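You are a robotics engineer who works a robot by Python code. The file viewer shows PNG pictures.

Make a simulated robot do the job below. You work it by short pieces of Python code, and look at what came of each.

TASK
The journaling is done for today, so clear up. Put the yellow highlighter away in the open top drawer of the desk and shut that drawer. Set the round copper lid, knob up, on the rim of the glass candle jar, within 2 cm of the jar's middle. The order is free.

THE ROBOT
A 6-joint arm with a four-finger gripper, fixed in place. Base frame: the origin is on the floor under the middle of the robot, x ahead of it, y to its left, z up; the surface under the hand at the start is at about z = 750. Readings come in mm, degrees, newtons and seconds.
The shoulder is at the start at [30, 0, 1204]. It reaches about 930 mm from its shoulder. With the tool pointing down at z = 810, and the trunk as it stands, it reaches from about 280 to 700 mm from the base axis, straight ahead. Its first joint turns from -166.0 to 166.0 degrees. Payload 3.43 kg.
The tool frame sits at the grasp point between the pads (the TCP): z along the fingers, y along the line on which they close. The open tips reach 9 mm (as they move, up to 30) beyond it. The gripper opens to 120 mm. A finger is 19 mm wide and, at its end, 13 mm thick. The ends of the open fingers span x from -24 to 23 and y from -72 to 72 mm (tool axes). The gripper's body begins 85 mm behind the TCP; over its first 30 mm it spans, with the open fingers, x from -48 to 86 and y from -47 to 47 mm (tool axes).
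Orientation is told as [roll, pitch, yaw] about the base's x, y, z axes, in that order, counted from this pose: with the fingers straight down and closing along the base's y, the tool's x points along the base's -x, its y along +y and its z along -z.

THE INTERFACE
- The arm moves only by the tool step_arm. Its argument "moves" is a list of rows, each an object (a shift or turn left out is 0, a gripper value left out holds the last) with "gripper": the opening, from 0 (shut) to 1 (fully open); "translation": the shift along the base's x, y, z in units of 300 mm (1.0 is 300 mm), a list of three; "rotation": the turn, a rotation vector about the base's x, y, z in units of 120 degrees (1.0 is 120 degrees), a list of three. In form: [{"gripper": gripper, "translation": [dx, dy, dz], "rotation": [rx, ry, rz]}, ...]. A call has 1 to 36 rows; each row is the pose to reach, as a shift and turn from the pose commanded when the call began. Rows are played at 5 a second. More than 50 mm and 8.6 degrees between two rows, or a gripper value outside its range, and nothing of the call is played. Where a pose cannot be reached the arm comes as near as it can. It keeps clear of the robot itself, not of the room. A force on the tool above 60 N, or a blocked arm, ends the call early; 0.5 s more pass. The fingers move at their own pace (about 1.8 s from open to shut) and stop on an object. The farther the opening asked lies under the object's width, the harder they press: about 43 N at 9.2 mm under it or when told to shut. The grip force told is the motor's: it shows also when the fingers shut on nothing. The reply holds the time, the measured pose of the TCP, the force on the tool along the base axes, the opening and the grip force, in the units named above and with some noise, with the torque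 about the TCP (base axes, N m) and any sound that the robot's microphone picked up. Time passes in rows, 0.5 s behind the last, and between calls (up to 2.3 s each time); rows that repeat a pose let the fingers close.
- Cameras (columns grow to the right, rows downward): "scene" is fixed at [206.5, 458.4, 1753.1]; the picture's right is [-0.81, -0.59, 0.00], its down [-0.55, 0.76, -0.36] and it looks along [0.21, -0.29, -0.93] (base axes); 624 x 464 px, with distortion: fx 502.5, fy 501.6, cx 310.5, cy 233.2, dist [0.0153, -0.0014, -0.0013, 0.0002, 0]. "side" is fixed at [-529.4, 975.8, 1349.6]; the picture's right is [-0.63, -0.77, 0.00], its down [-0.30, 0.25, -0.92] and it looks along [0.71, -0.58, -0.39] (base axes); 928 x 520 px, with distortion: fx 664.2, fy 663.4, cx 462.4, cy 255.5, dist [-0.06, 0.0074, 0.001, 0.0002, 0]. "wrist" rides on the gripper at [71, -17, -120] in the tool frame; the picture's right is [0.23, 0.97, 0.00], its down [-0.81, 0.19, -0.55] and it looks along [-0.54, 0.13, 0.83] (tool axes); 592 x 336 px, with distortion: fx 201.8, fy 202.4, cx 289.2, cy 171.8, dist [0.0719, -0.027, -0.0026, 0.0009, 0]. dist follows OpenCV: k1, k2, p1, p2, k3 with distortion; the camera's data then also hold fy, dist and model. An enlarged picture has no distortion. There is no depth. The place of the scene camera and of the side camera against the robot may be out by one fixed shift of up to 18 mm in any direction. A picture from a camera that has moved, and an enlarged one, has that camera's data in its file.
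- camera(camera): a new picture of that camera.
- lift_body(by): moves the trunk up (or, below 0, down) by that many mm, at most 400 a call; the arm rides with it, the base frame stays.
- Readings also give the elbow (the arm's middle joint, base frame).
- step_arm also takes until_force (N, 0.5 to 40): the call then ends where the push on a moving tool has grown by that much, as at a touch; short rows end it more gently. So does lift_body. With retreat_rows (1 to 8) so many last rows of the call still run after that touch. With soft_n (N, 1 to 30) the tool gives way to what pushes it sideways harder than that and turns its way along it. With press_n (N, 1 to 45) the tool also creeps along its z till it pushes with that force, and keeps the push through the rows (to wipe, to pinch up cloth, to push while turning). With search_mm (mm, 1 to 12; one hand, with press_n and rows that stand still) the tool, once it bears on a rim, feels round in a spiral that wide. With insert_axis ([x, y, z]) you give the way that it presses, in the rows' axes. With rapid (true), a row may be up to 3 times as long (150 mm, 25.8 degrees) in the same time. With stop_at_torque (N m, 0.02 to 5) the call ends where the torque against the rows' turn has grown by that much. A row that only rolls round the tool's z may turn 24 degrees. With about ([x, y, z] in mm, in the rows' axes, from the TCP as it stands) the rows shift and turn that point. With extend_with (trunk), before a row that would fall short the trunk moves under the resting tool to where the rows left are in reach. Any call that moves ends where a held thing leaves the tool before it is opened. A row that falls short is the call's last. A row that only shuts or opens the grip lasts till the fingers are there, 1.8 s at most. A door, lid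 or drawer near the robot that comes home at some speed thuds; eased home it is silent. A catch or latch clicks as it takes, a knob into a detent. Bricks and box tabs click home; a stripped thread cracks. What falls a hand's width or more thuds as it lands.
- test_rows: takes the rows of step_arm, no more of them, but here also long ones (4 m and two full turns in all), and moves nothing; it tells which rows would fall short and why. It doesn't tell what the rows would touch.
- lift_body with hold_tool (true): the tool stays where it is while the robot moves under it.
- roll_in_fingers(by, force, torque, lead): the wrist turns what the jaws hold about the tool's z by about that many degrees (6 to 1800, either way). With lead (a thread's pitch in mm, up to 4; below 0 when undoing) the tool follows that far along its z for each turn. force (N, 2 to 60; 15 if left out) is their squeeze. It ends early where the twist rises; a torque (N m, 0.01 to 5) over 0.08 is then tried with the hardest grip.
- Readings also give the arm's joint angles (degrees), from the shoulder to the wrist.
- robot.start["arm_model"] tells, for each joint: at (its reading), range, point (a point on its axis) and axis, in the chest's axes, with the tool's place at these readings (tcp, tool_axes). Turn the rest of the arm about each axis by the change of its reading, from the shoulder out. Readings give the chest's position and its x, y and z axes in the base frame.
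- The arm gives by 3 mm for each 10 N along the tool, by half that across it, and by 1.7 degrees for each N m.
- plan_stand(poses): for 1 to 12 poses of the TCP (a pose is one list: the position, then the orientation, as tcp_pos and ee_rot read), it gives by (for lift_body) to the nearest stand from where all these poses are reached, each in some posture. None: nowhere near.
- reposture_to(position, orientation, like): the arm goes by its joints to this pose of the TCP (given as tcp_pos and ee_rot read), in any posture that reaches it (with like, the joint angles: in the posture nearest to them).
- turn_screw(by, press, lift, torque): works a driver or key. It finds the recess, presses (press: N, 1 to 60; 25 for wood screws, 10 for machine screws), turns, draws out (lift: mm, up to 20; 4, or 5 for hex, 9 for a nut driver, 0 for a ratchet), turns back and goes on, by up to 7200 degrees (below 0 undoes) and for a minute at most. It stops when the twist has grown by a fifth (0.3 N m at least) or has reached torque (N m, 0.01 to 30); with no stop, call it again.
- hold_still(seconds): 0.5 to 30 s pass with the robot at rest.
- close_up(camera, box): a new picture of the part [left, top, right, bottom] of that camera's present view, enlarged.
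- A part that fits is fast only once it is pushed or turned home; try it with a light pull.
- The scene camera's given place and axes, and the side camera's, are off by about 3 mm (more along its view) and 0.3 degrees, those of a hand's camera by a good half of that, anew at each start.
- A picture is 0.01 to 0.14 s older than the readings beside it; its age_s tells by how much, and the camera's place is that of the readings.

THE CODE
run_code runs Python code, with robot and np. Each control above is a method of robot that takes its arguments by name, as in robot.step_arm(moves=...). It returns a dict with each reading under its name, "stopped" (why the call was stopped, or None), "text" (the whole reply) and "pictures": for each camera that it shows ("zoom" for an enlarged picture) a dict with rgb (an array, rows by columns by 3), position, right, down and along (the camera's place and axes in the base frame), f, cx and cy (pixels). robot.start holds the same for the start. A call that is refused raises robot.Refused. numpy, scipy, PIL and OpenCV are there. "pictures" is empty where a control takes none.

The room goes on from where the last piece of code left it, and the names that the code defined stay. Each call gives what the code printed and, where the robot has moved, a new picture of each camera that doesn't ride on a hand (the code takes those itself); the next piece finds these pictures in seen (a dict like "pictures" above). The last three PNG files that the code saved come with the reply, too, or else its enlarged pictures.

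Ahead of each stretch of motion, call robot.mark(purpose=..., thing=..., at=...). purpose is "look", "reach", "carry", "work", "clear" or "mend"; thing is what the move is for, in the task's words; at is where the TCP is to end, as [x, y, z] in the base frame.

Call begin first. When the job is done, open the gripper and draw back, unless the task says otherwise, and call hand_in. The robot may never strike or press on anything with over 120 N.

Request:
begin()

```text
The code runs in /workdir/runs/start0.
time_s: 0.0
tcp_pos: [514.9, 4.9, 1064.0]
ee_rot: [0.0, 0.1, 0.0]
contact_force: [-1.1, -0.3, 1.0]
torque: [0.0, 0.06, 0.04]
grip_width: 120.1
grip_force: 0.1
joint angles: [-0.6, 30.1, 0.0, 99.3, 0.0, 50.6, 0.6]
elbow: [239.7, 3.0, 1489.6]
trunk travel left (down, up): [-115.0, 325.0]
chest position: [-0.6, -0.7, 1204.2]
chest axes: [[1.0, -0.0004, 0.0], [0.0004, 1.0, 0.0], [0.0, 0.0, 1.0]]
at 0 s; pictures: scene, side
```

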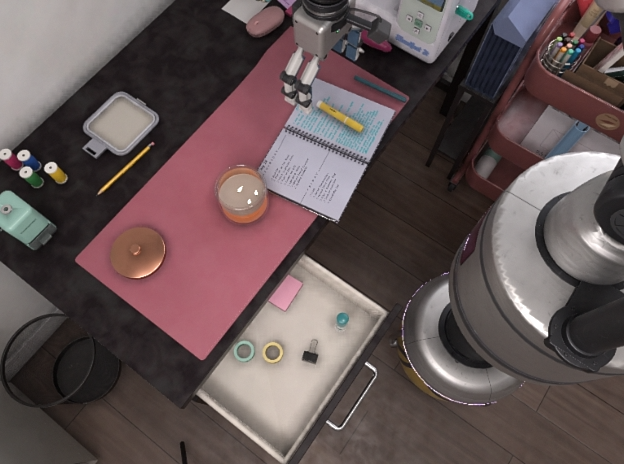

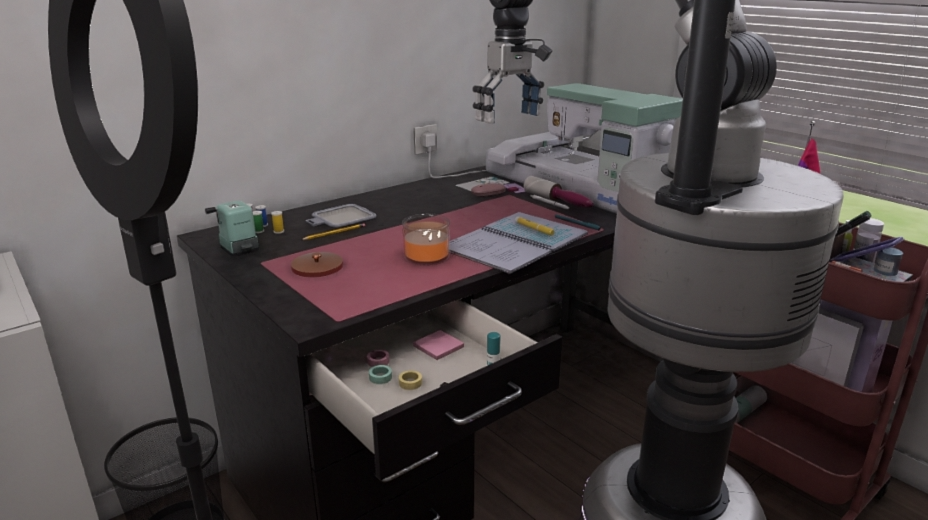

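```python
from PIL import Image
import cv2, json
print({k:v for k,v in robot.start.items() if k not in('pictures',)})
for k,v in robot.start['pictures'].items(): print(k,{a:b for a,b in v.items() if a!='rgb'})
Z={}
def zoom(name,cam,box):
    r=robot.close_up(camera=cam,box=box)
    p=r['pictures']['zoom'];Z[name]=p
    Image.fromarray(p['rgb']).save(name+'.png')
    print(name,p['rgb'].shape,{a:b for a,b in p.items() if a!='rgb'})
    return p
zoom('sc_hl','scene',[290,80,394,158])
zoom('si_hl','side',[480,190,600,260])
w=robot.camera(camera='wrist')['pictures']['wrist'];Z['w0']=w
print({a:b for a,b in w.items() if a!='rgb'})
Image.fromarray(w['rgb']).resize((1184,672),Image.LANCZOS).save('w0.png')
```

```text
{'stopped': None, 'text': 'time_s: 0.0\ntcp_pos: [514.9, 4.9, 1064.0]\nee_rot: [0.0, 0.1, 0.0]\ncontact_force: [-1.1, -0.3, 1.0]\ntorque: [0.0, 0.06, 0.04]\ngrip_width: 120.1\ngrip_force: 0.1\njoint angles: [-0.6, 30.1, 0.0, 99.3, 0.0, 50.6, 0.6]\nelbow: [239.7, 3.0, 1489.6]\ntrunk travel left (down, up): [-115.0, 325.0]\nchest position: [-0.6, -0.7, 1204.2]\nchest axes: [[1.0, -0.0004, 0.0], [0.0004, 1.0, 0.0], [0.0, 0.0, 1.0]]', 'time_s': 0.0, 'tcp_pos': [514.9, 4.9, 1064.0], 'ee_rot': [0.0, 0.1, 0.0], 'contact_force': [-1.1, -0.3, 1.0], 'torque': [0.0, 0.06, 0.04], 'grip_width': 120.1, 'grip_force': 0.1, 'joint angles': [-0.6, 30.1, 0.0, 99.3, 0.0, 50.6, 0.6], 'elbow': [239.7, 3.0, 1489.6], 'trunk travel left (down, up)': [-115.0, 325.0], 'chest position': [-0.6, -0.7, 1204.2], 'chest axes': [[1.0, -0.0004, 0.0], [0.0004, 1.0, 0.0], [0.0, 0.0, 1.0]], 'arm_model': {'at': [-0.62, 30.1, 0.0, 99.34, 0.0, 50.56, 0.64], 'range': [[-164.0, 164.0], [-84.0, 118.0], [0.0, 0.0], [2.0, 147.0], [-164.0, 164.0], [-115.0, 115.0], [-172.0, 172.0]], 'point': [[30.0, 0.0, -163.7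], [30.0, 0.0, 0.0], [83.2, 0.6, 91.8], [239.4, 2.3, 287.3], [343.5, 3.4, 249.6], [514.9, 5.3, 108.6], [514.9, 5.3, 38.6]], 'axis': [[0.0, 0.0, -1.0], [-0.0108, 0.9999, 0.0], [0.0, 0.0, 0.0], [-0.0108, 0.9999, 0.0], [0.7723, 0.0084, -0.6353], [-0.0109, 0.9999, 0.0], [0.0, 0.0, -1.0]], 'slides': [False, False, False, False, False, False, False], 'tcp': [514.9, 5.3, -139.4], 'tool_axes': [[-1.0, 0.0004, 0.0], [0.0004, 1.0, 0.0], [0.0, 0.0, -1.0]]}}
scene {'position': array([ 206.5,  458.4, 1753.1]), 'right': array([-0.8104, -0.5859,  0.    ]), 'down': array([-0.546 ,  0.7552, -0.3626]), 'along': array([ 0.2124, -0.2938, -0.932 ]), 'f': 502.5, 'cx': 310.5, 'cy': 233.2, 'fy': 501.6, 'dist': array([ 0.0153, -0.0014, -0.0013,  0.0002,  0.    ]), 'model': 'radial', 'age_s': 0.094}
wrist {'position': array([ 444.3,  -12.8, 1186.3]), 'right': array([-0.2301,  0.9732,  0.0014]), 'down': array([0.8109, 0.1909, 0.5532]), 'along': array([ 0.538 ,  0.1283, -0.8331]), 'f': 201.8, 'cx': 289.2, 'cy': 171.8, 'fy': 202.4, 'dist': array([ 0.0719, -0.027 , -0.0026,  0.0009,  0.    ]), 'model': 'radial', 'age_s': 0.029}
side {'position': array([-529.4,  975.8, 1349.6]), 'right': array([-0.6327, -0.7744,  0.    ]), 'down': array([-0.3027,  0.2473, -0.9205]), 'along': array([ 0.7128, -0.5824, -0.3908]), 'f': 664.2, 'cx': 462.4, 'cy': 255.5, 'fy': 663.4, 'dist': array([-0.06  ,  0.0074,  0.001 ,  0.0002,  0.    ]), 'model': 'radial', 'age_s': 0.097}
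sc_hl (458, 624, 3) {'position': array([ 206.5,  458.4, 1753.1]), 'right': array([-0.8104, -0.5859,  0.    ]), 'down': array([-0.546 ,  0.7552, -0.3626]), 'along': array([ 0.2124, -0.2938, -0.932 ]), 'f': 2960.0, 'cx': 126.8, 'cy': 901.4, 'age_s': 0.094}
si_hl (518, 928, 3) {'position': array([-529.4,  975.8, 1349.6]), 'right': array([-0.6327, -0.7744,  0.    ]), 'down': array([-0.3027,  0.2473, -0.9205]), 'along': array([ 0.7128, -0.5824, -0.3908]), 'f': 4894.8, 'cx': -109.7, 'cy': 485.1, 'age_s': 0.097}
{'position': array([ 444.3,  -12.8, 1186.3]), 'right': array([-0.2301,  0.9732,  0.0014]), 'down': array([0.8109, 0.1909, 0.5532]), 'along': array([ 0.538 ,  0.1283, -0.8331]), 'f': 201.8, 'cx': 289.2, 'cy': 171.8, 'fy': 202.4, 'dist': array([ 0.0719, -0.027 , -0.0026,  0.0009,  0.    ]), 'model': 'radial', 'age_s': 0.029}
at 0 s; pictures: sc_hl.png, si_hl.png, w0.png
```

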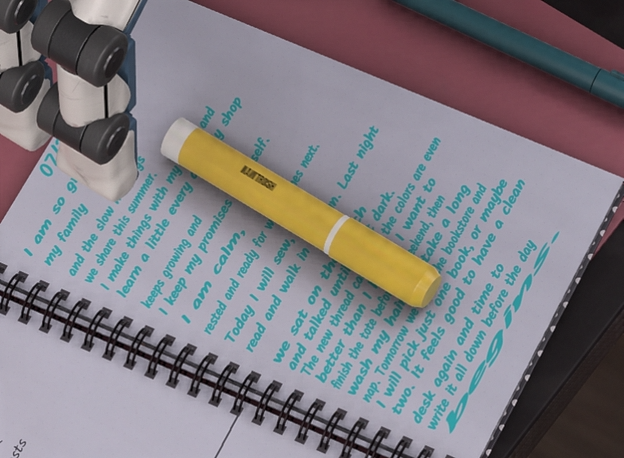

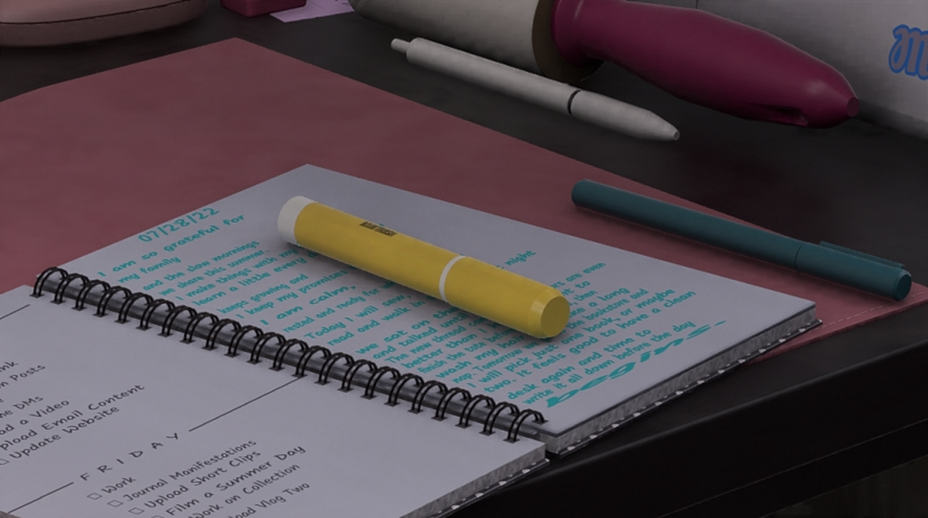

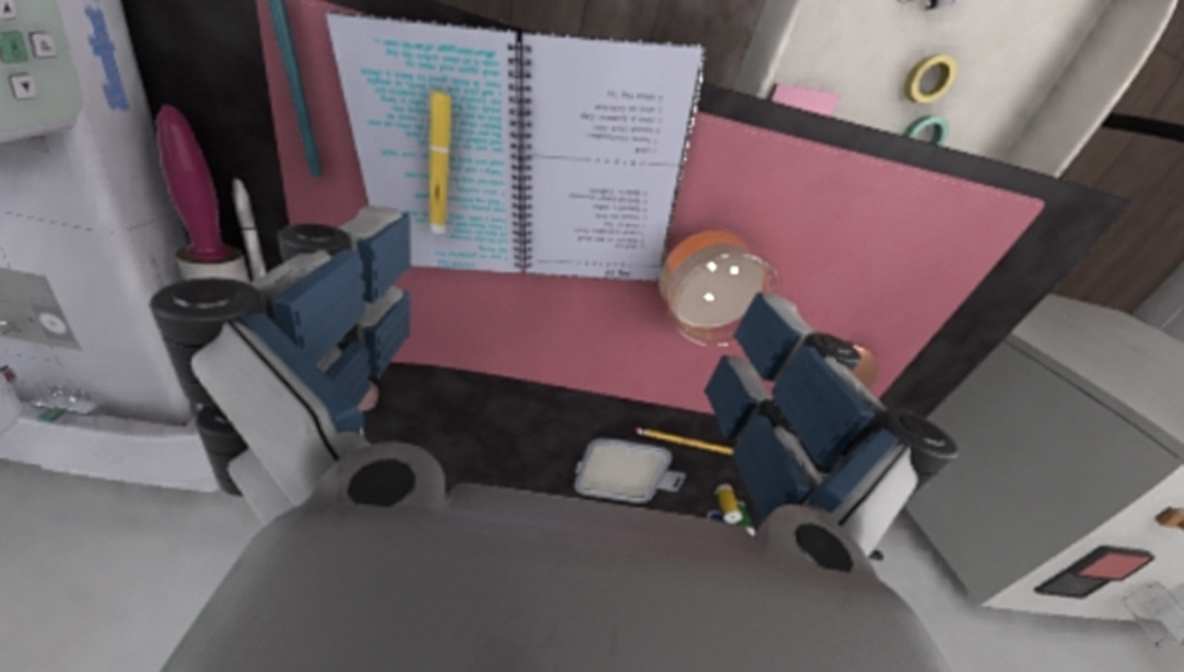

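```python
import io,contextlib
def zoom(name,cam,box):
    r=robot.close_up(camera=cam,box=box)
    p=r['pictures']['zoom'];Z[name]=p
    Image.fromarray(p['rgb']).save(name+'.png')
    return p
for k,v in robot.start['pictures'].items(): Z[k]=v
def ray(p,u,v):
    if isinstance(p,str): p=Z[p]
    if 'dist' in p:
        K=np.array([[p['f'],0,p['cx']],[0,p['fy'],p['cy']],[0,0,1]])
        x,y=cv2.undistortPoints(np.array([[[u,v]]],float),K,np.array(p['dist']))[0,0]
    else: x=(u-p['cx'])/p['f'];y=(v-p['cy'])/p['f']
    d=np.array(p['along'])+x*np.array(p['right'])+y*np.array(p['down'])
    return np.array(p['position'],float),d/np.linalg.norm(d)
def onz(p,u,v,z):
    o,d=ray(p,u,v);return o+d*(z-o[2])/d[2]
def tri(*obs):
    A=np.zeros((3,3));b=np.zeros(3);rs=[ray(*o) for o in obs]
    for o,d in rs:
        M=np.eye(3)-np.outer(d,d);A+=M;b+=M@o
    x=np.linalg.solve(A,b)
    return x.round(1),[round(float(np.linalg.norm(np.cross(x-o,d))),1) for o,d in rs]
def proj(p,X):
    if isinstance(p,str): p=Z[p]
    X=np.atleast_2d(X)-p['position']
    c=np.stack([X@p['right'],X@p['down'],X@p['along']],1)
    K=np.array([[p['f'],0,p['cx']],[0,p.get('fy',p['f']),p['cy']],[0,0,1]])
    return cv2.projectPoints(c,np.zeros(3),np.zeros(3),K,np.array(p.get('dist',np.zeros(5))))[0][:,0]
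np.set_printoptions(suppress=True,precision=2)
zoom('sc_lid','scene',[90,215,194,293])
zoom('si_lid','side',[270,235,370,291])
zoom('w_hl','wrist',[150,0,390,150])
```

```text
at 0 s; pictures: sc_lid.png, si_lid.png, w_hl.png
```

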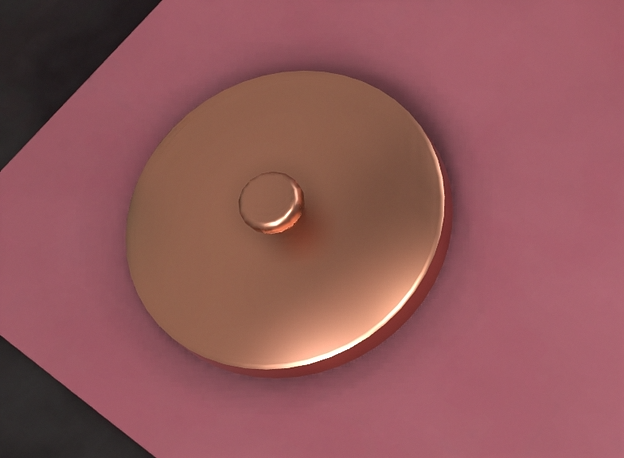

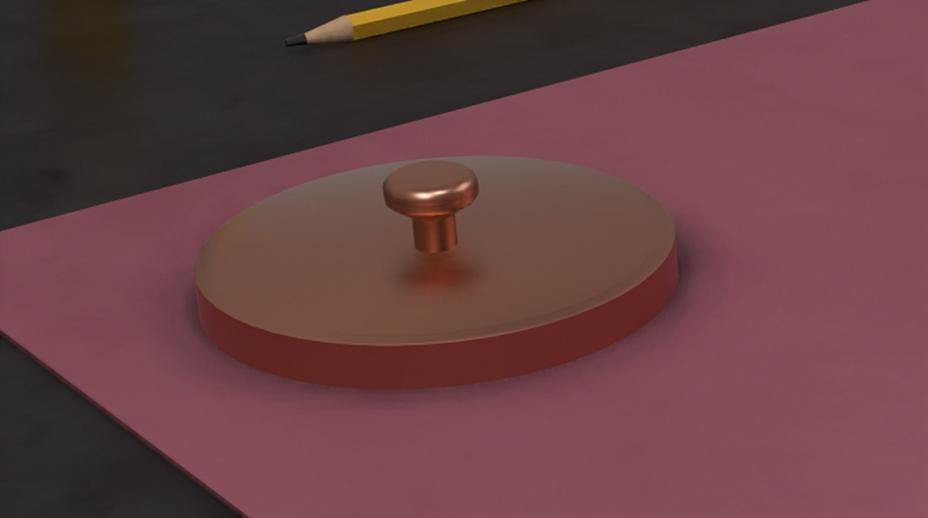

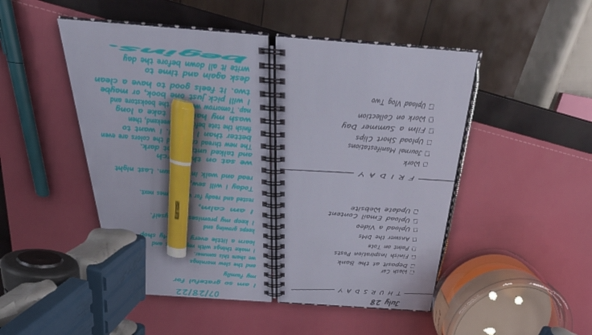

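```python
zoom('sc_jar','scene',[190,155,294,233])
zoom('si_jar','side',[370,205,490,273])
zoom('w_jar','wrist',[290,100,440,185])
```

```text
at 0 s; pictures: sc_jar.png, si_jar.png, w_jar.png
```

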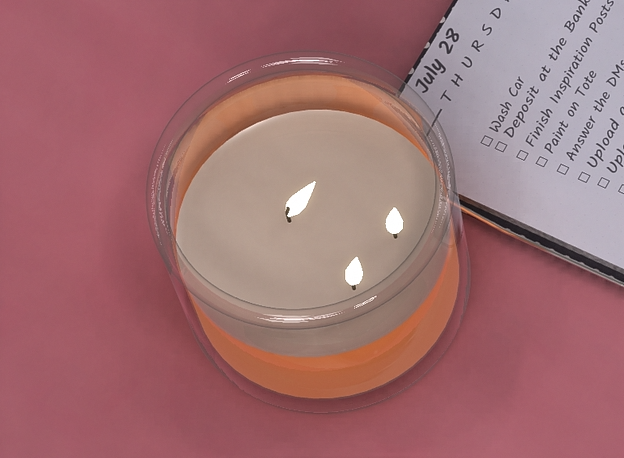

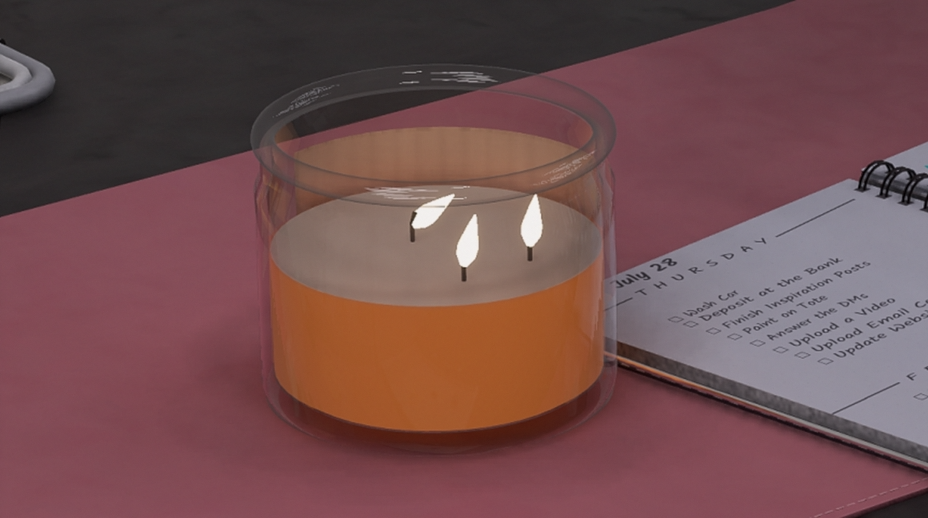

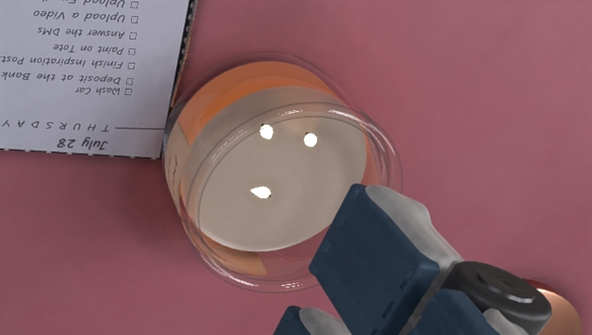

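```python
zoom('sc_dr','scene',[160,240,460,464])
zoom('si_dr','side',[270,290,610,490])
zoom('sc_hd','scene',[290,290,450,440])
```

```text
at 0 s; pictures: sc_dr.png, si_dr.png, sc_hd.png
```

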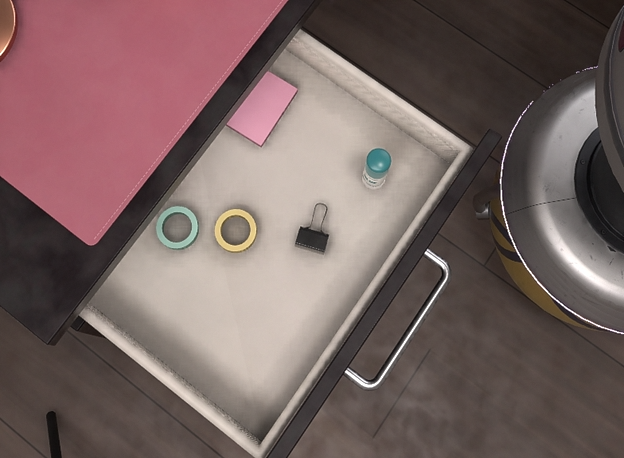

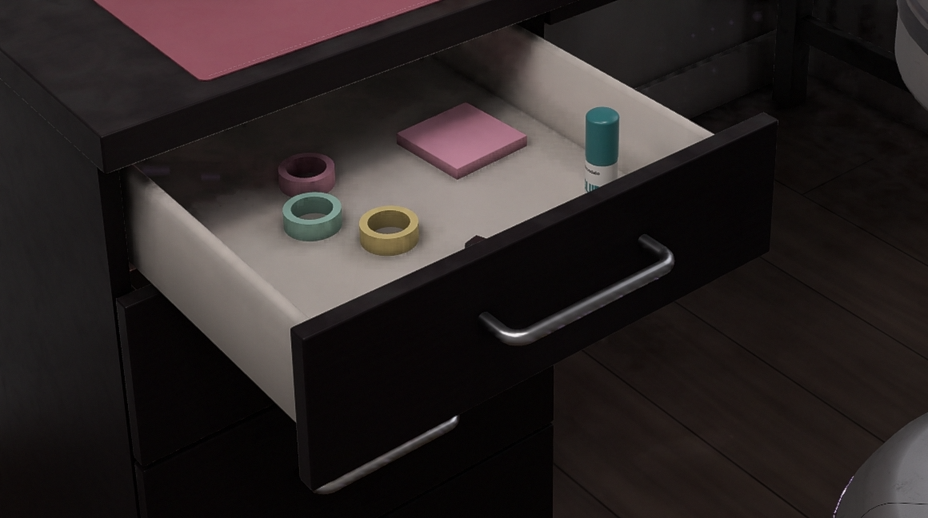

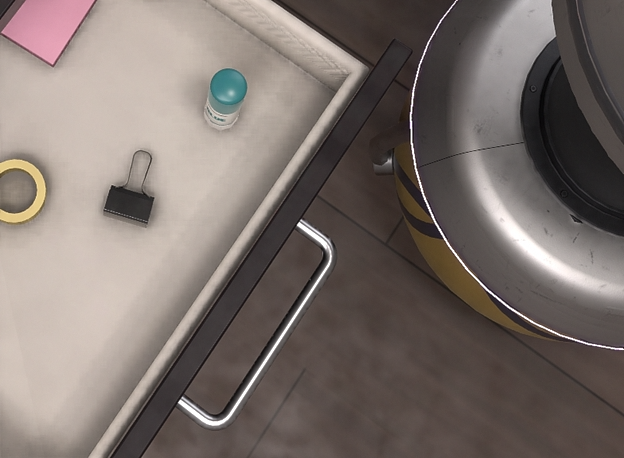

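```python
P={
'hl_band':[('sc_hl',336,236),('si_hl',453,278),('w_hl',180,162)],
'hl_cap':[('sc_hl',432,292),('si_hl',555,316),('w_hl',183,99)],
'hl_tail':[('sc_hl',171,136),('si_hl',289,216),('w_hl',176,256)],
'hl_text':[('sc_hl',258,177),('si_hl',379,228),('w_hl',176.5,211)],
'nb_corner':[('sc_hl',622,180),('si_hl',815,302),('w_hl',58,20)],
'wick1':[('sc_jar',289.5,221),('si_jar',412.5,241)],
'wick2':[('sc_jar',353.5,289),('si_jar',464,281)],
'wick3':[('sc_jar',395,237),('si_jar',530,260)],
'fl1':[('sc_jar',299,203),('si_jar',431,214),('w_jar',262,192)],
'fl2':[('sc_jar',354,274),('si_jar',468,246),('w_jar',310.5,140)],
'fl3':[('sc_jar',394.5,222),('si_jar',532,226),('w_jar',266,131.5)],
'box1':[('sc_jar',487,141),('si_jar',676,321),('w_jar',129,91)],
'knob':[('sc_lid',270,198),('si_lid',431,177)],
'front_R':[('sc_dr',493,131),('si_dr',771,116)],
'hd_R':[('sc_dr',427,253),('si_dr',645,240)],
'hd_L':[('sc_dr',347,371),('si_dr',485,318)],
'hdc_R':[('sc_dr',446,273),('si_dr',667,261)],
'hdc_L':[('sc_dr',370,386),('si_dr',515,339)],
'glue':[('sc_dr',378,158),('si_dr',602,113)],
'note_c':[('sc_dr',261,144),('si_dr',458,169)],
'note_c2':[('sc_dr',297,88),('si_dr',527,136)],
'tape_y':[('sc_dr',235,230),('si_dr',389,219)],
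'tape_g':[('sc_dr',177,227),('si_dr',312,206)],
'mat_c':[('sc_dr',92,245),('si_dr',205,79)],
'desk_c':[('sc_dr',51,344),('si_dr',102,138)],
}
for k,v in P.items():
    print(k,tri(*v[:2]), tri(*v) if len(v)>2 else '')
```

```text
hl_band (array([ 522.1, -119.4,  783.2]), [2.2, 2.2]) (array([ 526.5, -121.3,  781. ]), [2.9, 4.1, 4.8])
hl_cap (array([ 478.1, -120.9,  782.4]), [2.6, 2.6]) (array([ 482.6, -122.4,  779.9]), [2.7, 5.0, 5.5])
hl_tail (array([ 600.5, -119.7,  782.9]), [2.2, 2.2]) (array([ 603.7, -120.5,  782.2]), [2.3, 3.9, 4.2])
hl_text (array([ 559.1, -120.5,  789.9]), [2.9, 2.9]) (array([ 562.5, -120.7,  789.1]), [2.2, 5.0, 5.0])
nb_corner (array([ 448.4, -213.1,  773.5]), [3.1, 3.1]) (array([ 454.1, -215.1,  769.4]), [3.1, 6.8, 7.6])
wick1 (array([594.5, 173.7, 810.5]), [2.7, 2.7]) 
wick2 (array([559.7, 181.1, 810.5]), [2.8, 2.8]) 
wick3 (array([560.3, 156.7, 810.6]), [2.8, 2.8]) 
fl1 (array([592.9, 168.4, 818.1]), [3.0, 3.0]) (array([598.1, 164.3, 813.5]), [4.9, 3.4, 2.6])
fl2 (array([559.1, 179.7, 821.1]), [2.7, 2.7]) (array([564.6, 175.3, 815.8]), [5.0, 3.4, 2.9])
fl3 (array([560.2, 155.7, 821. ]), [2.7, 2.7]) (array([565.3, 151.5, 816.2]), [4.8, 3.2, 2.7])
box1 (array([571.8,  93.1, 771.3]), [2.7, 2.7]) (array([576. ,  90. , 768.1]), [4.0, 3.2, 2.6])
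knob (array([691. , 389.1, 794.4]), [2.6, 2.6]) 
front_R (array([197.1, 152.6, 726.5]), [4.0, 4.0]) 
hd_R (array([184.7, 286.7, 683.2]), [2.8, 2.8]) 
hd_L (array([186. , 425.8, 682.7]), [2.7, 2.7]) 
hdc_R (array([158.1, 291.5, 682.3]), [3.0, 3.0]) 
hdc_L (array([159.5, 423.3, 680.5]), [3.4, 3.4]) 
glue (array([277. , 245.1, 727.6]), [2.7, 2.7]) 
note_c (array([395.6, 289.3, 640.8]), [2.9, 2.9]) 
note_c2 (array([401. , 214.8, 640.3]), [3.1, 3.1]) 
tape_y (array([361. , 379.9, 649.7]), [3.2, 3.2]) 
tape_g (array([412.9, 413.5, 648.8]), [2.8, 2.8]) 
mat_c (array([444.9, 477.2, 765.6]), [3.4, 3.4]) 
desk_c (array([419.8, 568.1, 762.4]), [1.5, 1.5])
at 0 s; pictures: none, as the robot has not moved
```

```python
zoom('sc_gr','scene',[265,5,405,110])
zoom('si_gr','side',[430,35,600,130])
zoom('w_dr','wrist',[350,0,592,137])
for n in ['sc_gr','si_gr']:
    im=Z[n]['rgb'].copy()
    for dx in(-23.5,23.5):
        for dy in(-72,-60,60,72):
            u,v=proj(n,np.array([514.9+dx,4.9+dy,1064-9.]))[0]
            cv2.circle(im,(int(u),int(v)),2,(0,255,0),-1)
    Image.fromarray(im).save(n+'.png')
```

```text
at 0 s; pictures: w_dr.png, sc_gr.png, si_gr.png
```

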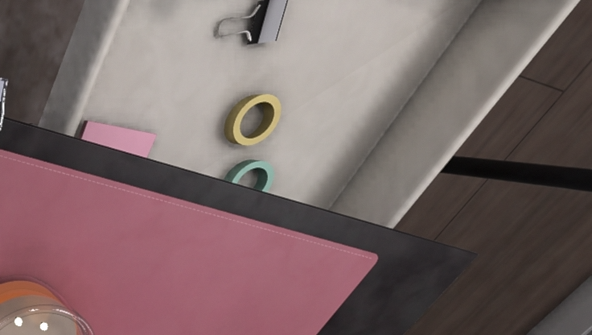

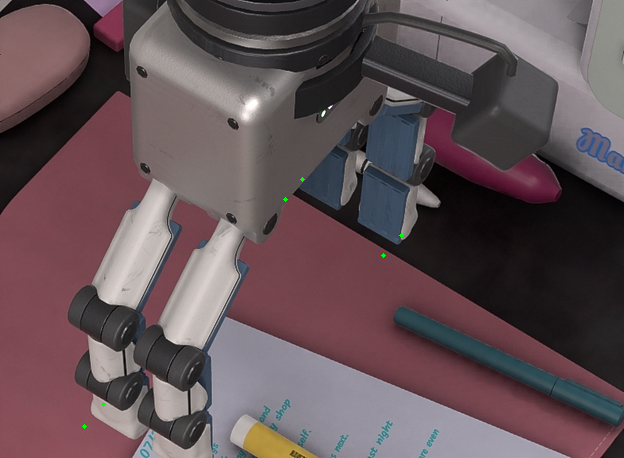

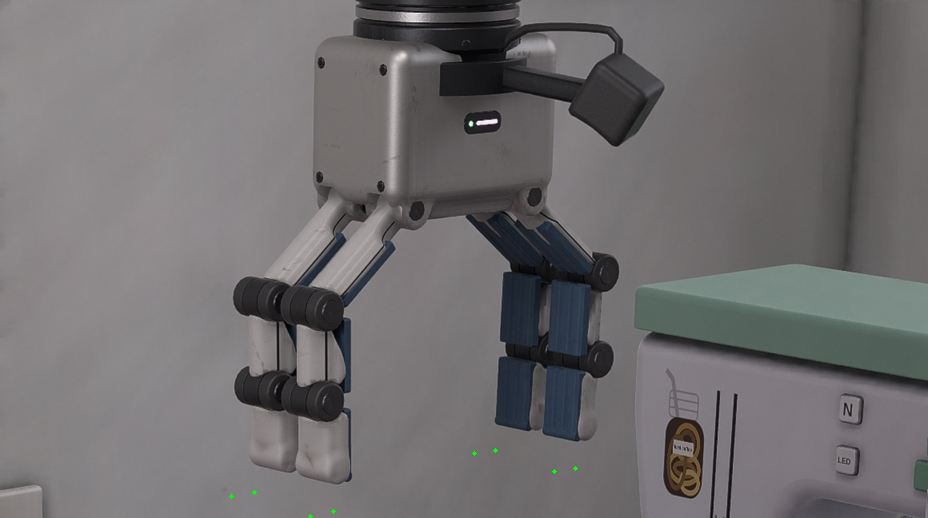

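```python
from scipy.optimize import least_squares
from scipy.spatial.transform import Rotation as Ro
print(tri(('sc_gr',359,230),('si_gr',543,434)),tri(('sc_gr',397,243),('si_gr',578,440)),tri(('sc_gr',337,208),('si_gr',528,430)))
P['mat_c'].append(('w_dr',378,257)); P['tape_y'].append(('w_dr',255,118)); P['note_c'].append(('w_dr',156,134)); P['note_c2'].append(('w_dr',86,121))
known={'t1':([510.4,-55.1,1055],[('sc_gr',359,230),('si_gr',543,434)]),'t2':([491.9,-55.1,1055],[('sc_gr',397,243),('si_gr',578,440)]),'t3':([519.9,-55.1,1055],[('sc_gr',337,208),('si_gr',528,430)])}
use=[k for k in P if k not in('desk_c','front_R','hl_cap','hl_tail')]
def camof(n): return 0 if n.startswith('sc') else 1 if n.startswith('si') else 2
def corr(n,c):
    p=dict(Z[n]);i=camof(n)
    t=c[3+6*i:6+6*i]+(c[:3] if i<2 else 0);R=Ro.from_rotvec(np.radians(c[6+6*i:9+6*i])).as_matrix()
    p['position']=p['position']+t
    for a in('right','down','along'):p[a]=R@p[a]
    return p
def res(x):
    c=x[:21];X=x[21:].reshape(-1,3);r=[]
    cs={n:corr(n,c) for n in Z}
    for k,Xk in zip(use+list(known),X):
        obs=P[k] if k in P else known[k][1]
        for n,u,v in obs:
            o,d=ray(cs[n],u,v);e=(Xk-o)-d*((Xk-o)@d);r+=list(e/(1.0 if camof(n)==2 else 0.6))
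        if k in known:r+=list((Xk-known[k][0])/1.5)
    r+=list(c[:3]/10)
    for i,(a,b) in enumerate([(3,.3),(3,.3),(1.7,.2)]): r+=list(c[3+6*i:6+6*i]/a)+list(c[6+6*i:9+6*i]/b)
    return np.array(r)
x0=np.r_[np.zeros(21),np.concatenate([tri(*P[k])[0] for k in use]+[known[k][0] for k in known])]
s=least_squares(res,x0);C=s.x[:21];print(C[:3],C[3:].reshape(3,6),s.cost)
for k,X in zip(use+list(known),s.x[21:].reshape(-1,3)):print(k,X)
```

```text
(array([ 498.9,  -51.5, 1069.1]), [2.6, 2.6]) (array([ 483.7,  -55.8, 1068.4]), [2.9, 2.9]) (array([ 512.1,  -55.9, 1068.3]), [2.6, 2.6])
[  4.55  -0.14 -12.  ] [[ 0.07 -1.03 -0.79 -0.13 -0.04  0.23]
 [ 0.34  1.01 -0.29  0.01  0.05  0.19]
 [-0.99  0.25  0.01  0.09  0.06 -0.1 ]] 15.717026553460244
hl_band [ 532.67 -121.81  767.94]
hl_text [ 569.66 -122.27  774.87]
nb_corner [ 458.95 -215.56  758.66]
wick1 [603.99 173.16 795.13]
wick2 [568.93 180.43 795.23]
wick3 [569.64 156.   795.43]
fl1 [602.58 167.72 802.77]
fl2 [568.59 178.9  805.73]
fl3 [569.63 154.9  805.75]
box1 [581.24  92.31 756.22]
knob [700.04 389.72 778.62]
hd_R [192.47 284.77 667.76]
hd_L [193.21 424.44 667.06]
hdc_R [165.8  289.48 666.78]
hdc_L [166.71 421.78 664.84]
glue [285.12 243.48 712.36]
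note_c [403.62 288.6  625.57]
note_c2 [409.62 213.5  624.61]
tape_y [369.28 378.3  632.61]
tape_g [420.82 412.91 632.85]
mat_c [452.57 477.32 750.25]
t1 [ 509.08  -53.23 1055.03]
t2 [ 492.7   -56.15 1055.17]
t3 [ 521.09  -56.11 1055.07]
at 0 s; pictures: none, as the robot has not moved
```

```python
def cc(n): return corr(n,C)
def T(*obs): return tri(*[(cc(n),u,v) for n,u,v in obs])
for k in('hl_cap','hl_tail','hl_band','front_R','desk_c'):print(k,T(*P[k]))
def fitc(obs,x0):
    def f(x):
        return [ (np.linalg.norm(onz(cc(n),u,v,x[2])[:2]-x[:2])-x[3]) for n,pts in obs.items() for u,v in pts]
    s=least_squares(f,x0);return s.x,np.round(s.fun,1)
lidtop=fitc({'sc_lid':[(127,240),(305,71),(445,195),(270,368),(380,327),(170,130),(170,335)],'si_lid':[(196,275),(676,230),(390,345),(550,324),(260,328)]},[700,390,760,52]);print('lidtop',lidtop)
print('lidbot',[onz(cc('si_lid'),u,v,750.5) for u,v in[(400,388)]], [np.linalg.norm(onz(cc('si_lid'),400,388,z)[:2]-lidtop[0][:2]) for z in (748,750,752,754)])
jar=fitc({'sc_jar':[(147,200),(310,51),(456,180),(295,326),(200,92),(400,78)],'si_jar':[(251,140),(617,128),(430,64),(430,203)]},[580,170,830,52]);print('jar',jar)
kn=fitc({'sc_lid':[(239,203),(304,201),(272,172),(271,231)],'si_lid':[(383,190),(479,185)]},[700,390,775,10]);print('knob',kn)
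print('stem base',T(('si_lid',435,247),('sc_lid',280,213)))
print('rim centre',T(('sc_jar',302,189),('si_jar',434,135)))
for n,c in(('w_jar',jar[0]),('si_jar',jar[0]),('si_lid',lidtop[0])):
    im=Z[n]['rgb'].copy();a=np.linspace(0,6.283,60)
    for u,v in proj(cc(n),np.stack([c[0]+c[3]*np.cos(a),c[1]+c[3]*np.sin(a),c[2]+0*a],1)):cv2.circle(im,(int(round(u)),int(round(v))),1,(0,255,0),-1)
    if n=='si_lid':
        for z in range(750,785,5):
            u,v=proj(cc(n),[c[0],c[1],z])[0];cv2.circle(im,(int(u),int(v)),2,(0,255,255),-1);cv2.putText(im,str(z),(int(u)+60,int(v)),0,0.4,(0,255,255))
    Image.fromarray(im).save('o_'+n+'.png')
print('drawer')
for nm,u,v,z in[('frontR_out',500,137,711),('frontR_in',488,129,711),('front_out',283,457,711),('wallR_back',300,31,695),('wallR_front',472,149,695),('wallL_back',80,315,695),('wallL_front',255,457,695),('floorL',259,441,618),('floorR',452,160,618),('deskedge',51,344,749),('deskedge2',315,0,749),('clip',312,240,625),('clipwire',321,205,622)]:
    print(nm,onz(cc('sc_dr'),u,v,z))
for nm,u,v,x in[('frontL top',302,333,193),('frontL bot',311,491,193),('frontR top',778,121,193),('frontRbot',770,252,193)]:
    o,d=ray(cc('si_dr'),u,v);print(nm,o+d*(x-o[0])/d[0])
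```

```text
hl_cap (array([ 487.7, -122.5,  767.9]), [0.5, 0.3, 0.5])
hl_tail (array([ 612. , -122.4,  767.1]), [0.7, 0.6, 0.4])
hl_band (array([ 532.7, -122.1,  767.8]), [0.3, 0.9, 0.7])
front_R (array([205.4, 150.3, 711.4]), [1.2, 1.2])
desk_c (array([426.9, 568.3, 746.9]), [1.5, 1.5])
lidtop (array([699.78, 390.04, 760.69,  55.47]), array([-0.2, -0.3,  0.2, -0.1, -0.1,  0.3,  0.1,  0. , -0. , -0.2,  0.2,
        0.1]))
lidbot [array([654.66, 424.13, 750.5 ])] [np.float64(51.13391777049483), np.float64(55.4633864174121), np.float64(59.80880749458613), np.float64(64.16694016136063)]
jar (array([592.88, 172.21, 832.6 ,  53.94]), array([-1.1, -0.6, -1. , -2.3, -1.4, -0.5, -0.7, -1.2,  4.3,  4.5]))
knob (array([699.71, 390.11, 776.6 ,  11.08]), array([ 0.1,  0.2, -0.1, -0.2,  0.1, -0.1]))
stem base (array([702.4, 389.9, 760. ]), [0.4, 0.4])
rim centre (array([593.3, 172.1, 831.1]), [0.2, 0.2])
drawer
frontR_out [197.13 152.25 711.  ]
frontR_in [211.46 152.45 711.  ]
front_out [198.36 519.74 711.  ]
wallR_back [432.25 176.15 695.  ]
wallR_front [213.47 175.09 695.  ]
wallL_back [432.24 536.14 695.  ]
wallL_front [219.11 535.97 695.  ]
floorL [225.28 527.84 618.  ]
floorR [224.76 177.55 618.  ]
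deskedge [425.63 566.77 749.  ]
deskedge2 [428.33 154.42 749.  ]
clip [297.83 338.56 625.  ]
clipwire [312.   302.68 622.  ]
frontL top [193.   560.54 719.96]
frontL bot [193.   561.02 602.33]
frontR top [193.   154.69 714.65]
frontRbot [193.   153.64 601.06]
at 0 s; pictures: o_w_jar.png, o_si_jar.png, o_si_lid.png
```

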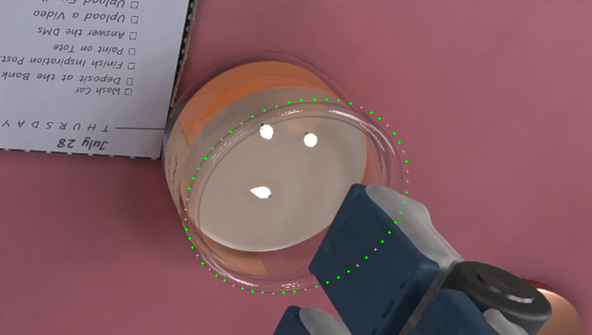

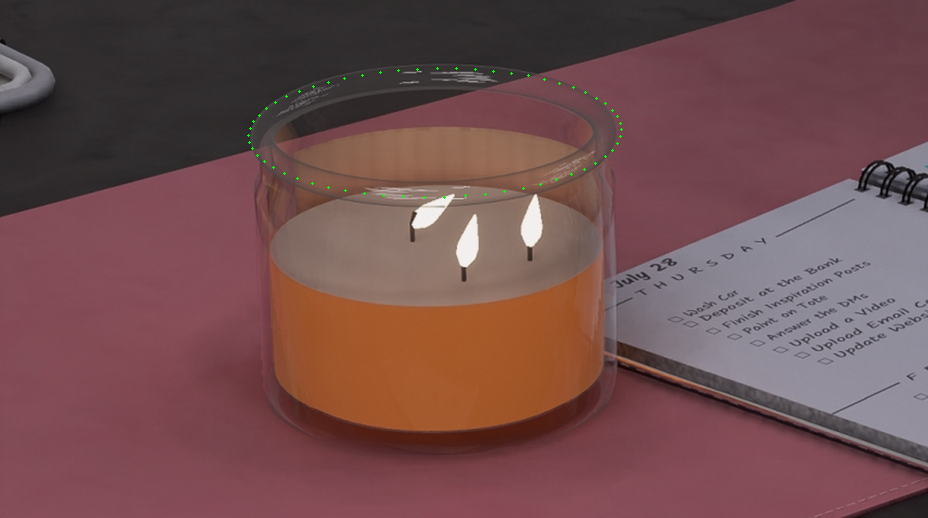

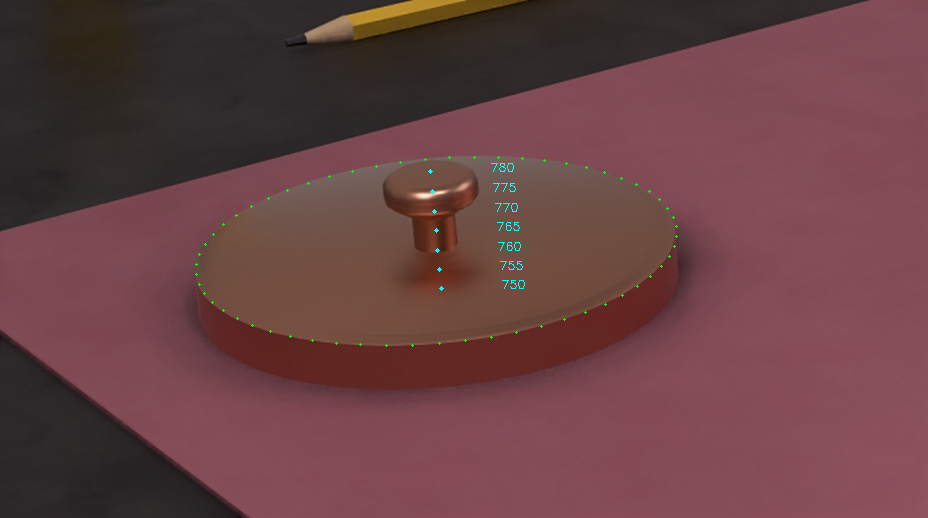

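```python
from scipy.interpolate import PchipInterpolator
CMD={'p':np.array([514.9,5.0,1064.3]),'R':Ro.identity(),'g':1.0}
def rpy(r,p,y): return Ro.from_euler('xyz',[r,p,y],degrees=True)
def plan(way,R=None,g=None,vmax=42,wmax=7.5,blend=40,gspan=(0,0.8),rspan=(0,1),nmin=3):
    """polyline through way with rounded corners, eased speed"""
    pts=[CMD['p']]+[np.array(w,float) for w in way];out=[pts[0]]
    for i in range(1,len(pts)-1):
        a,b,c=pts[i-1],pts[i],pts[i+1]
        la,lc=np.linalg.norm(a-b),np.linalg.norm(c-b)
        A=b+(a-b)/la*min(blend,la*.5);Cc=b+(c-b)/lc*min(blend,lc*.5)
        out+=[(1-t)**2*A+2*t*(1-t)*b+t*t*Cc for t in np.linspace(0,1,15)]
    out=np.array(out+[pts[-1]]);s=np.r_[0,np.cumsum(np.linalg.norm(np.diff(out,axis=0),axis=1))]
    R=CMD['R'] if R is None else R;rv=(R*CMD['R'].inv()).as_rotvec(degrees=True)
    g=CMD['g'] if g is None else g
    for n in range(nmin,37):
        k=np.arange(n)+.5;v=np.minimum(1,np.minimum(k,n-k)/2.5);u=np.cumsum(v)/v.sum()
        ur=np.clip((u-rspan[0])/(rspan[1]-rspan[0]),0,1)
        if np.diff(np.r_[0,u]).max()*s[-1]<=vmax and np.diff(np.r_[0,ur]).max()*np.linalg.norm(rv)<=wmax:break
    ug=np.clip((u-gspan[0])/(gspan[1]-gspan[0]),0,1)
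    rows=[{'gripper':float(CMD['g']+(g-CMD['g'])*c),'translation':[float((np.interp(a*s[-1],s,out[:,j])-pts[0][j])/300) for j in range(3)],'rotation':[float(x) for x in rv*b/120]} for a,b,c in zip(u,ur,ug)]
    return rows,{'p':pts[-1],'R':R,'g':g}
def run(pl,**kw):
    global last
    rows,end=pl
    last=robot.step_arm(moves=rows,**kw);print(len(rows),'rows\n'+last['text'])
    CMD.update(end)
    if last['stopped']: CMD['p']=np.array(last['tcp_pos']);CMD['R']=rpy(*last['ee_rot'])
    return last
def grip(g,n=1):
    global last
    last=robot.step_arm(moves=[{'gripper':g}]*n);CMD['g']=g;print(last['text']);return last
def wrist(name):
    Z[name]=robot.camera(camera='wrist')['pictures']['wrist'];Image.fromarray(Z[name]['rgb']).resize((1184,672),Image.LANCZOS).save(name+'.png')
pl=plan([[547,-122,900],[547,-122,825]],g=48/120,blend=70)
t=robot.test_rows(moves=pl[0]);print(t['text'])
robot.mark(purpose='reach',thing='yellow highlighter',at=[547,-122,791])
run(pl)
wrist('w1');zoom('si_1','side',[470,165,610,245]);zoom('sc_1','scene',[280,50,410,148])
```

```text
every row is in reach
10 rows
time_s: 2.5
tcp_pos: [548.9, -125.5, 824.8]
ee_rot: [0.0, 0.3, 0.2]
contact_force: [0.5, 0.2, 0.3]
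torque: [0.03, -0.03, 0.0]
grip_width: 47.5
grip_force: 0.1
joint angles: [13.5, 63.0, 0.0, 85.3, -0.1, 32.0, -13.5]
elbow: [352.7, -77.3, 1331.0]
joints allow a turn about the tool's z of: [180.0, -160.0]
trunk travel left (down, up): [-115.0, 325.0]
chest position: [-0.6, -0.7, 1204.2]
chest axes: [[1.0, 0.0, 0.0], [0.0, 1.0, 0.0], [0.0, 0.0, 1.0]]
at 3 s; pictures: scene, side, w1.png, si_1.png, sc_1.png
```

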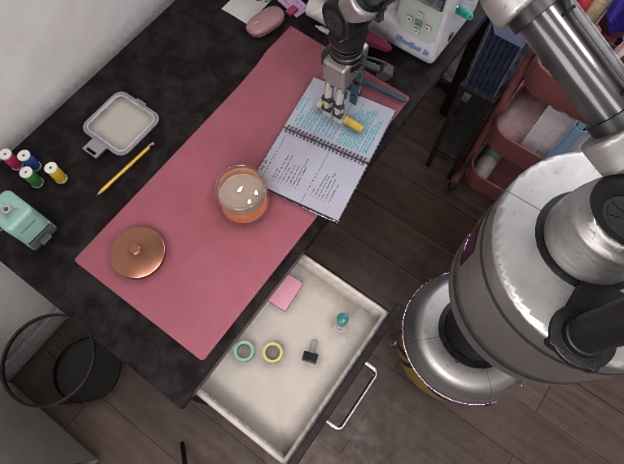

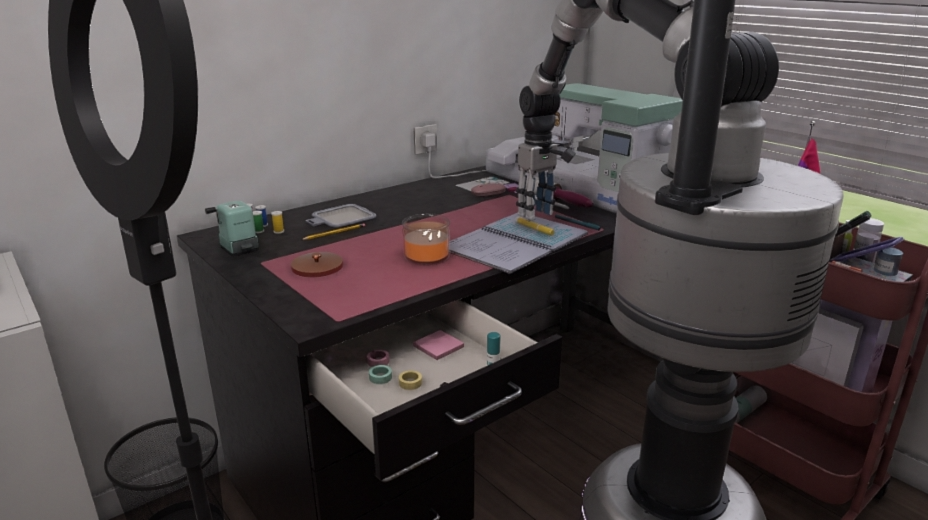

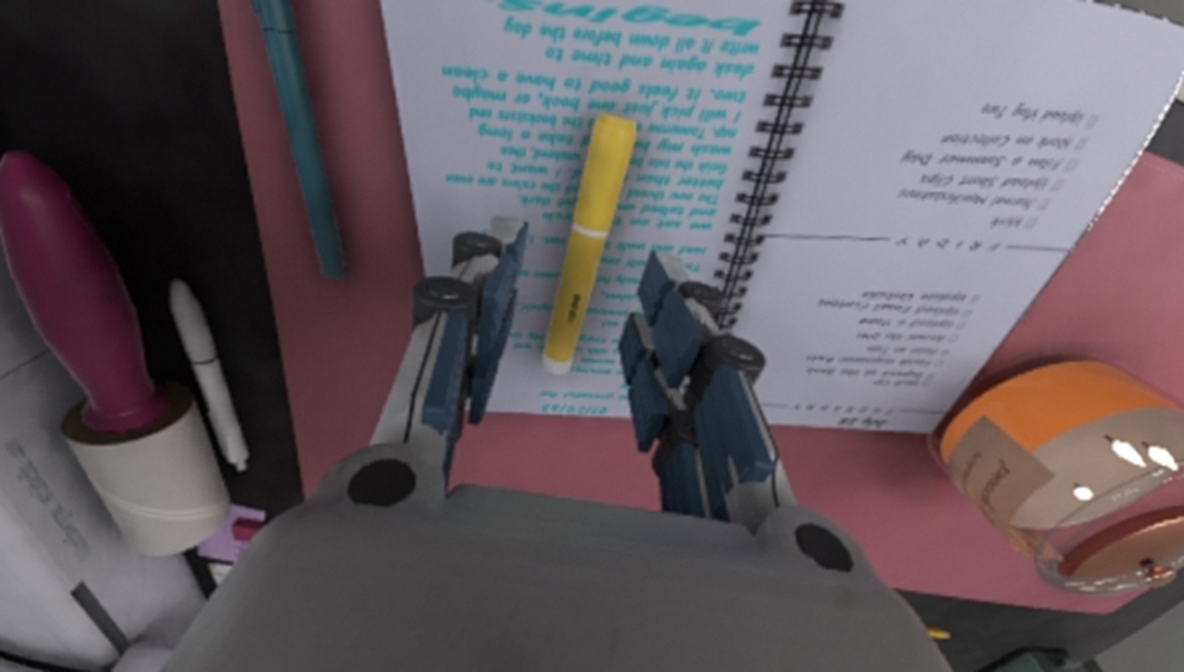

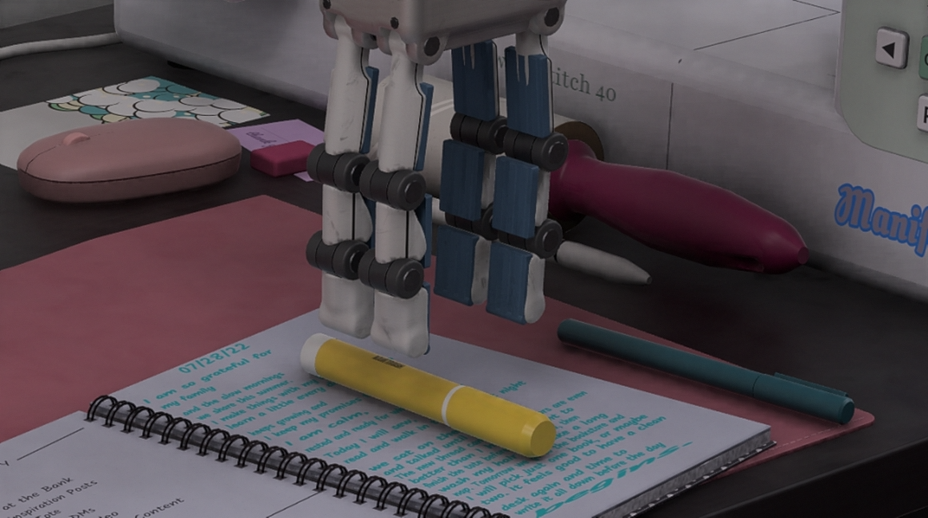

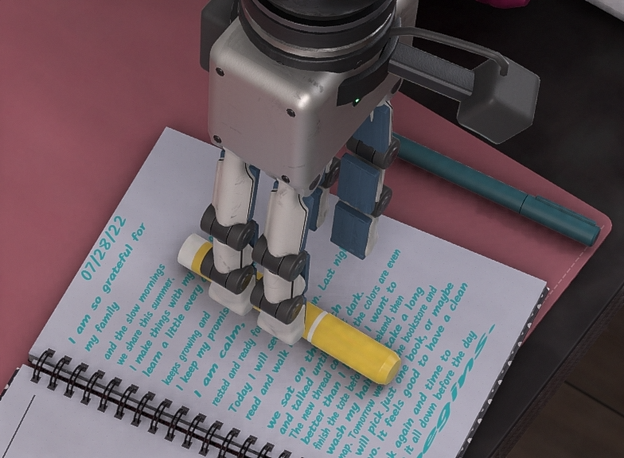

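```python
r=robot.camera(camera='wrist');print(r['text'],Z['w1']['position'],r['pictures']['wrist']['position'])
print('tip',T(('sc_1',331,243),('si_1',487,316)),T(('sc_1',364,257),('si_1',524,324)))
print('band',onz(cc('w1'),591/2-.25,233/2-.25,774),'cap',onz(cc('w1'),617/2-.25,117/2-.25,768),'tail',onz(cc('w1'),556/2-.25,370/2-.25,768))
print('dia',np.linalg.norm(onz(cc('sc_hl'),346,216,768)-onz(cc('sc_hl'),324,255,768)))
print('page',T(('sc_1',166,127),('si_1',0,0)) if 0 else '', T(('sc_1',548,282),('si_1',770,426)))
```

```text
taken [ 478.6 -141.9  947. ] [ 478.6 -141.9  947. ]
tip (array([ 545.7, -150.2,  793.7]), [0.1, 0.1]) (array([ 528. , -152. ,  794.9]), [0.2, 0.2])
band [ 530.98 -123.08  774.  ] cap [ 487.92 -123.72  768.  ] tail [ 611.14 -122.44  768.  ]
dia 19.909049935203264
page  (array([ 458.5, -216.3,  758.9]), [0.5, 0.5])
at 3 s; pictures: none, as the robot has not moved
```

```python
run(plan([[547,-121,791.5]],g=36/120,vmax=14))
grip(12/120)
wrist('w2');zoom('si_2','side',[470,175,610,255])
```

```text
4 rows
time_s: 3.6
tcp_pos: [546.5, -122.3, 791.9]
ee_rot: [0.0, 0.3, 0.2]
contact_force: [-0.6, -0.6, -0.1]
torque: [-0.02, 0.01, 0.01]
grip_width: 35.9
grip_force: 0.0
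joint angles: [13.3, 67.3, 0.0, 83.3, -0.1, 29.8, -13.3]
elbow: [360.2, -76.6, 1306.2]
joints allow a turn about the tool's z of: [180.0, -160.0]
trunk travel left (down, up): [-115.0, 325.0]
chest position: [-0.6, -0.7, 1204.2]
chest axes: [[1.0, 0.0, 0.0], [0.0, 1.0, 0.0], [0.0, 0.0, 1.0]]
time_s: 4.4
tcp_pos: [546.5, -122.2, 791.9]
ee_rot: [0.0, 0.3, 0.2]
contact_force: [0.1, 1.0, 0.6]
mean force: [0.0, 0.25, -0.03]
torque: [-0.01, -0.03, 0.01]
grip_width: 16.8
grip_force: 16.6
joint angles: [13.3, 67.3, 0.0, 83.3, -0.1, 29.7, -13.3]
elbow: [360.2, -76.6, 1306.2]
joints allow a turn about the tool's z of: [180.0, -160.0]
trunk travel left (down, up): [-115.0, 325.0]
chest position: [-0.6, -0.7, 1204.2]
chest axes: [[1.0, 0.0, 0.0], [0.0, 1.0, 0.0], [0.0, 0.0, 1.0]]
at 4 s; pictures: scene, side, w2.png, si_2.png
```

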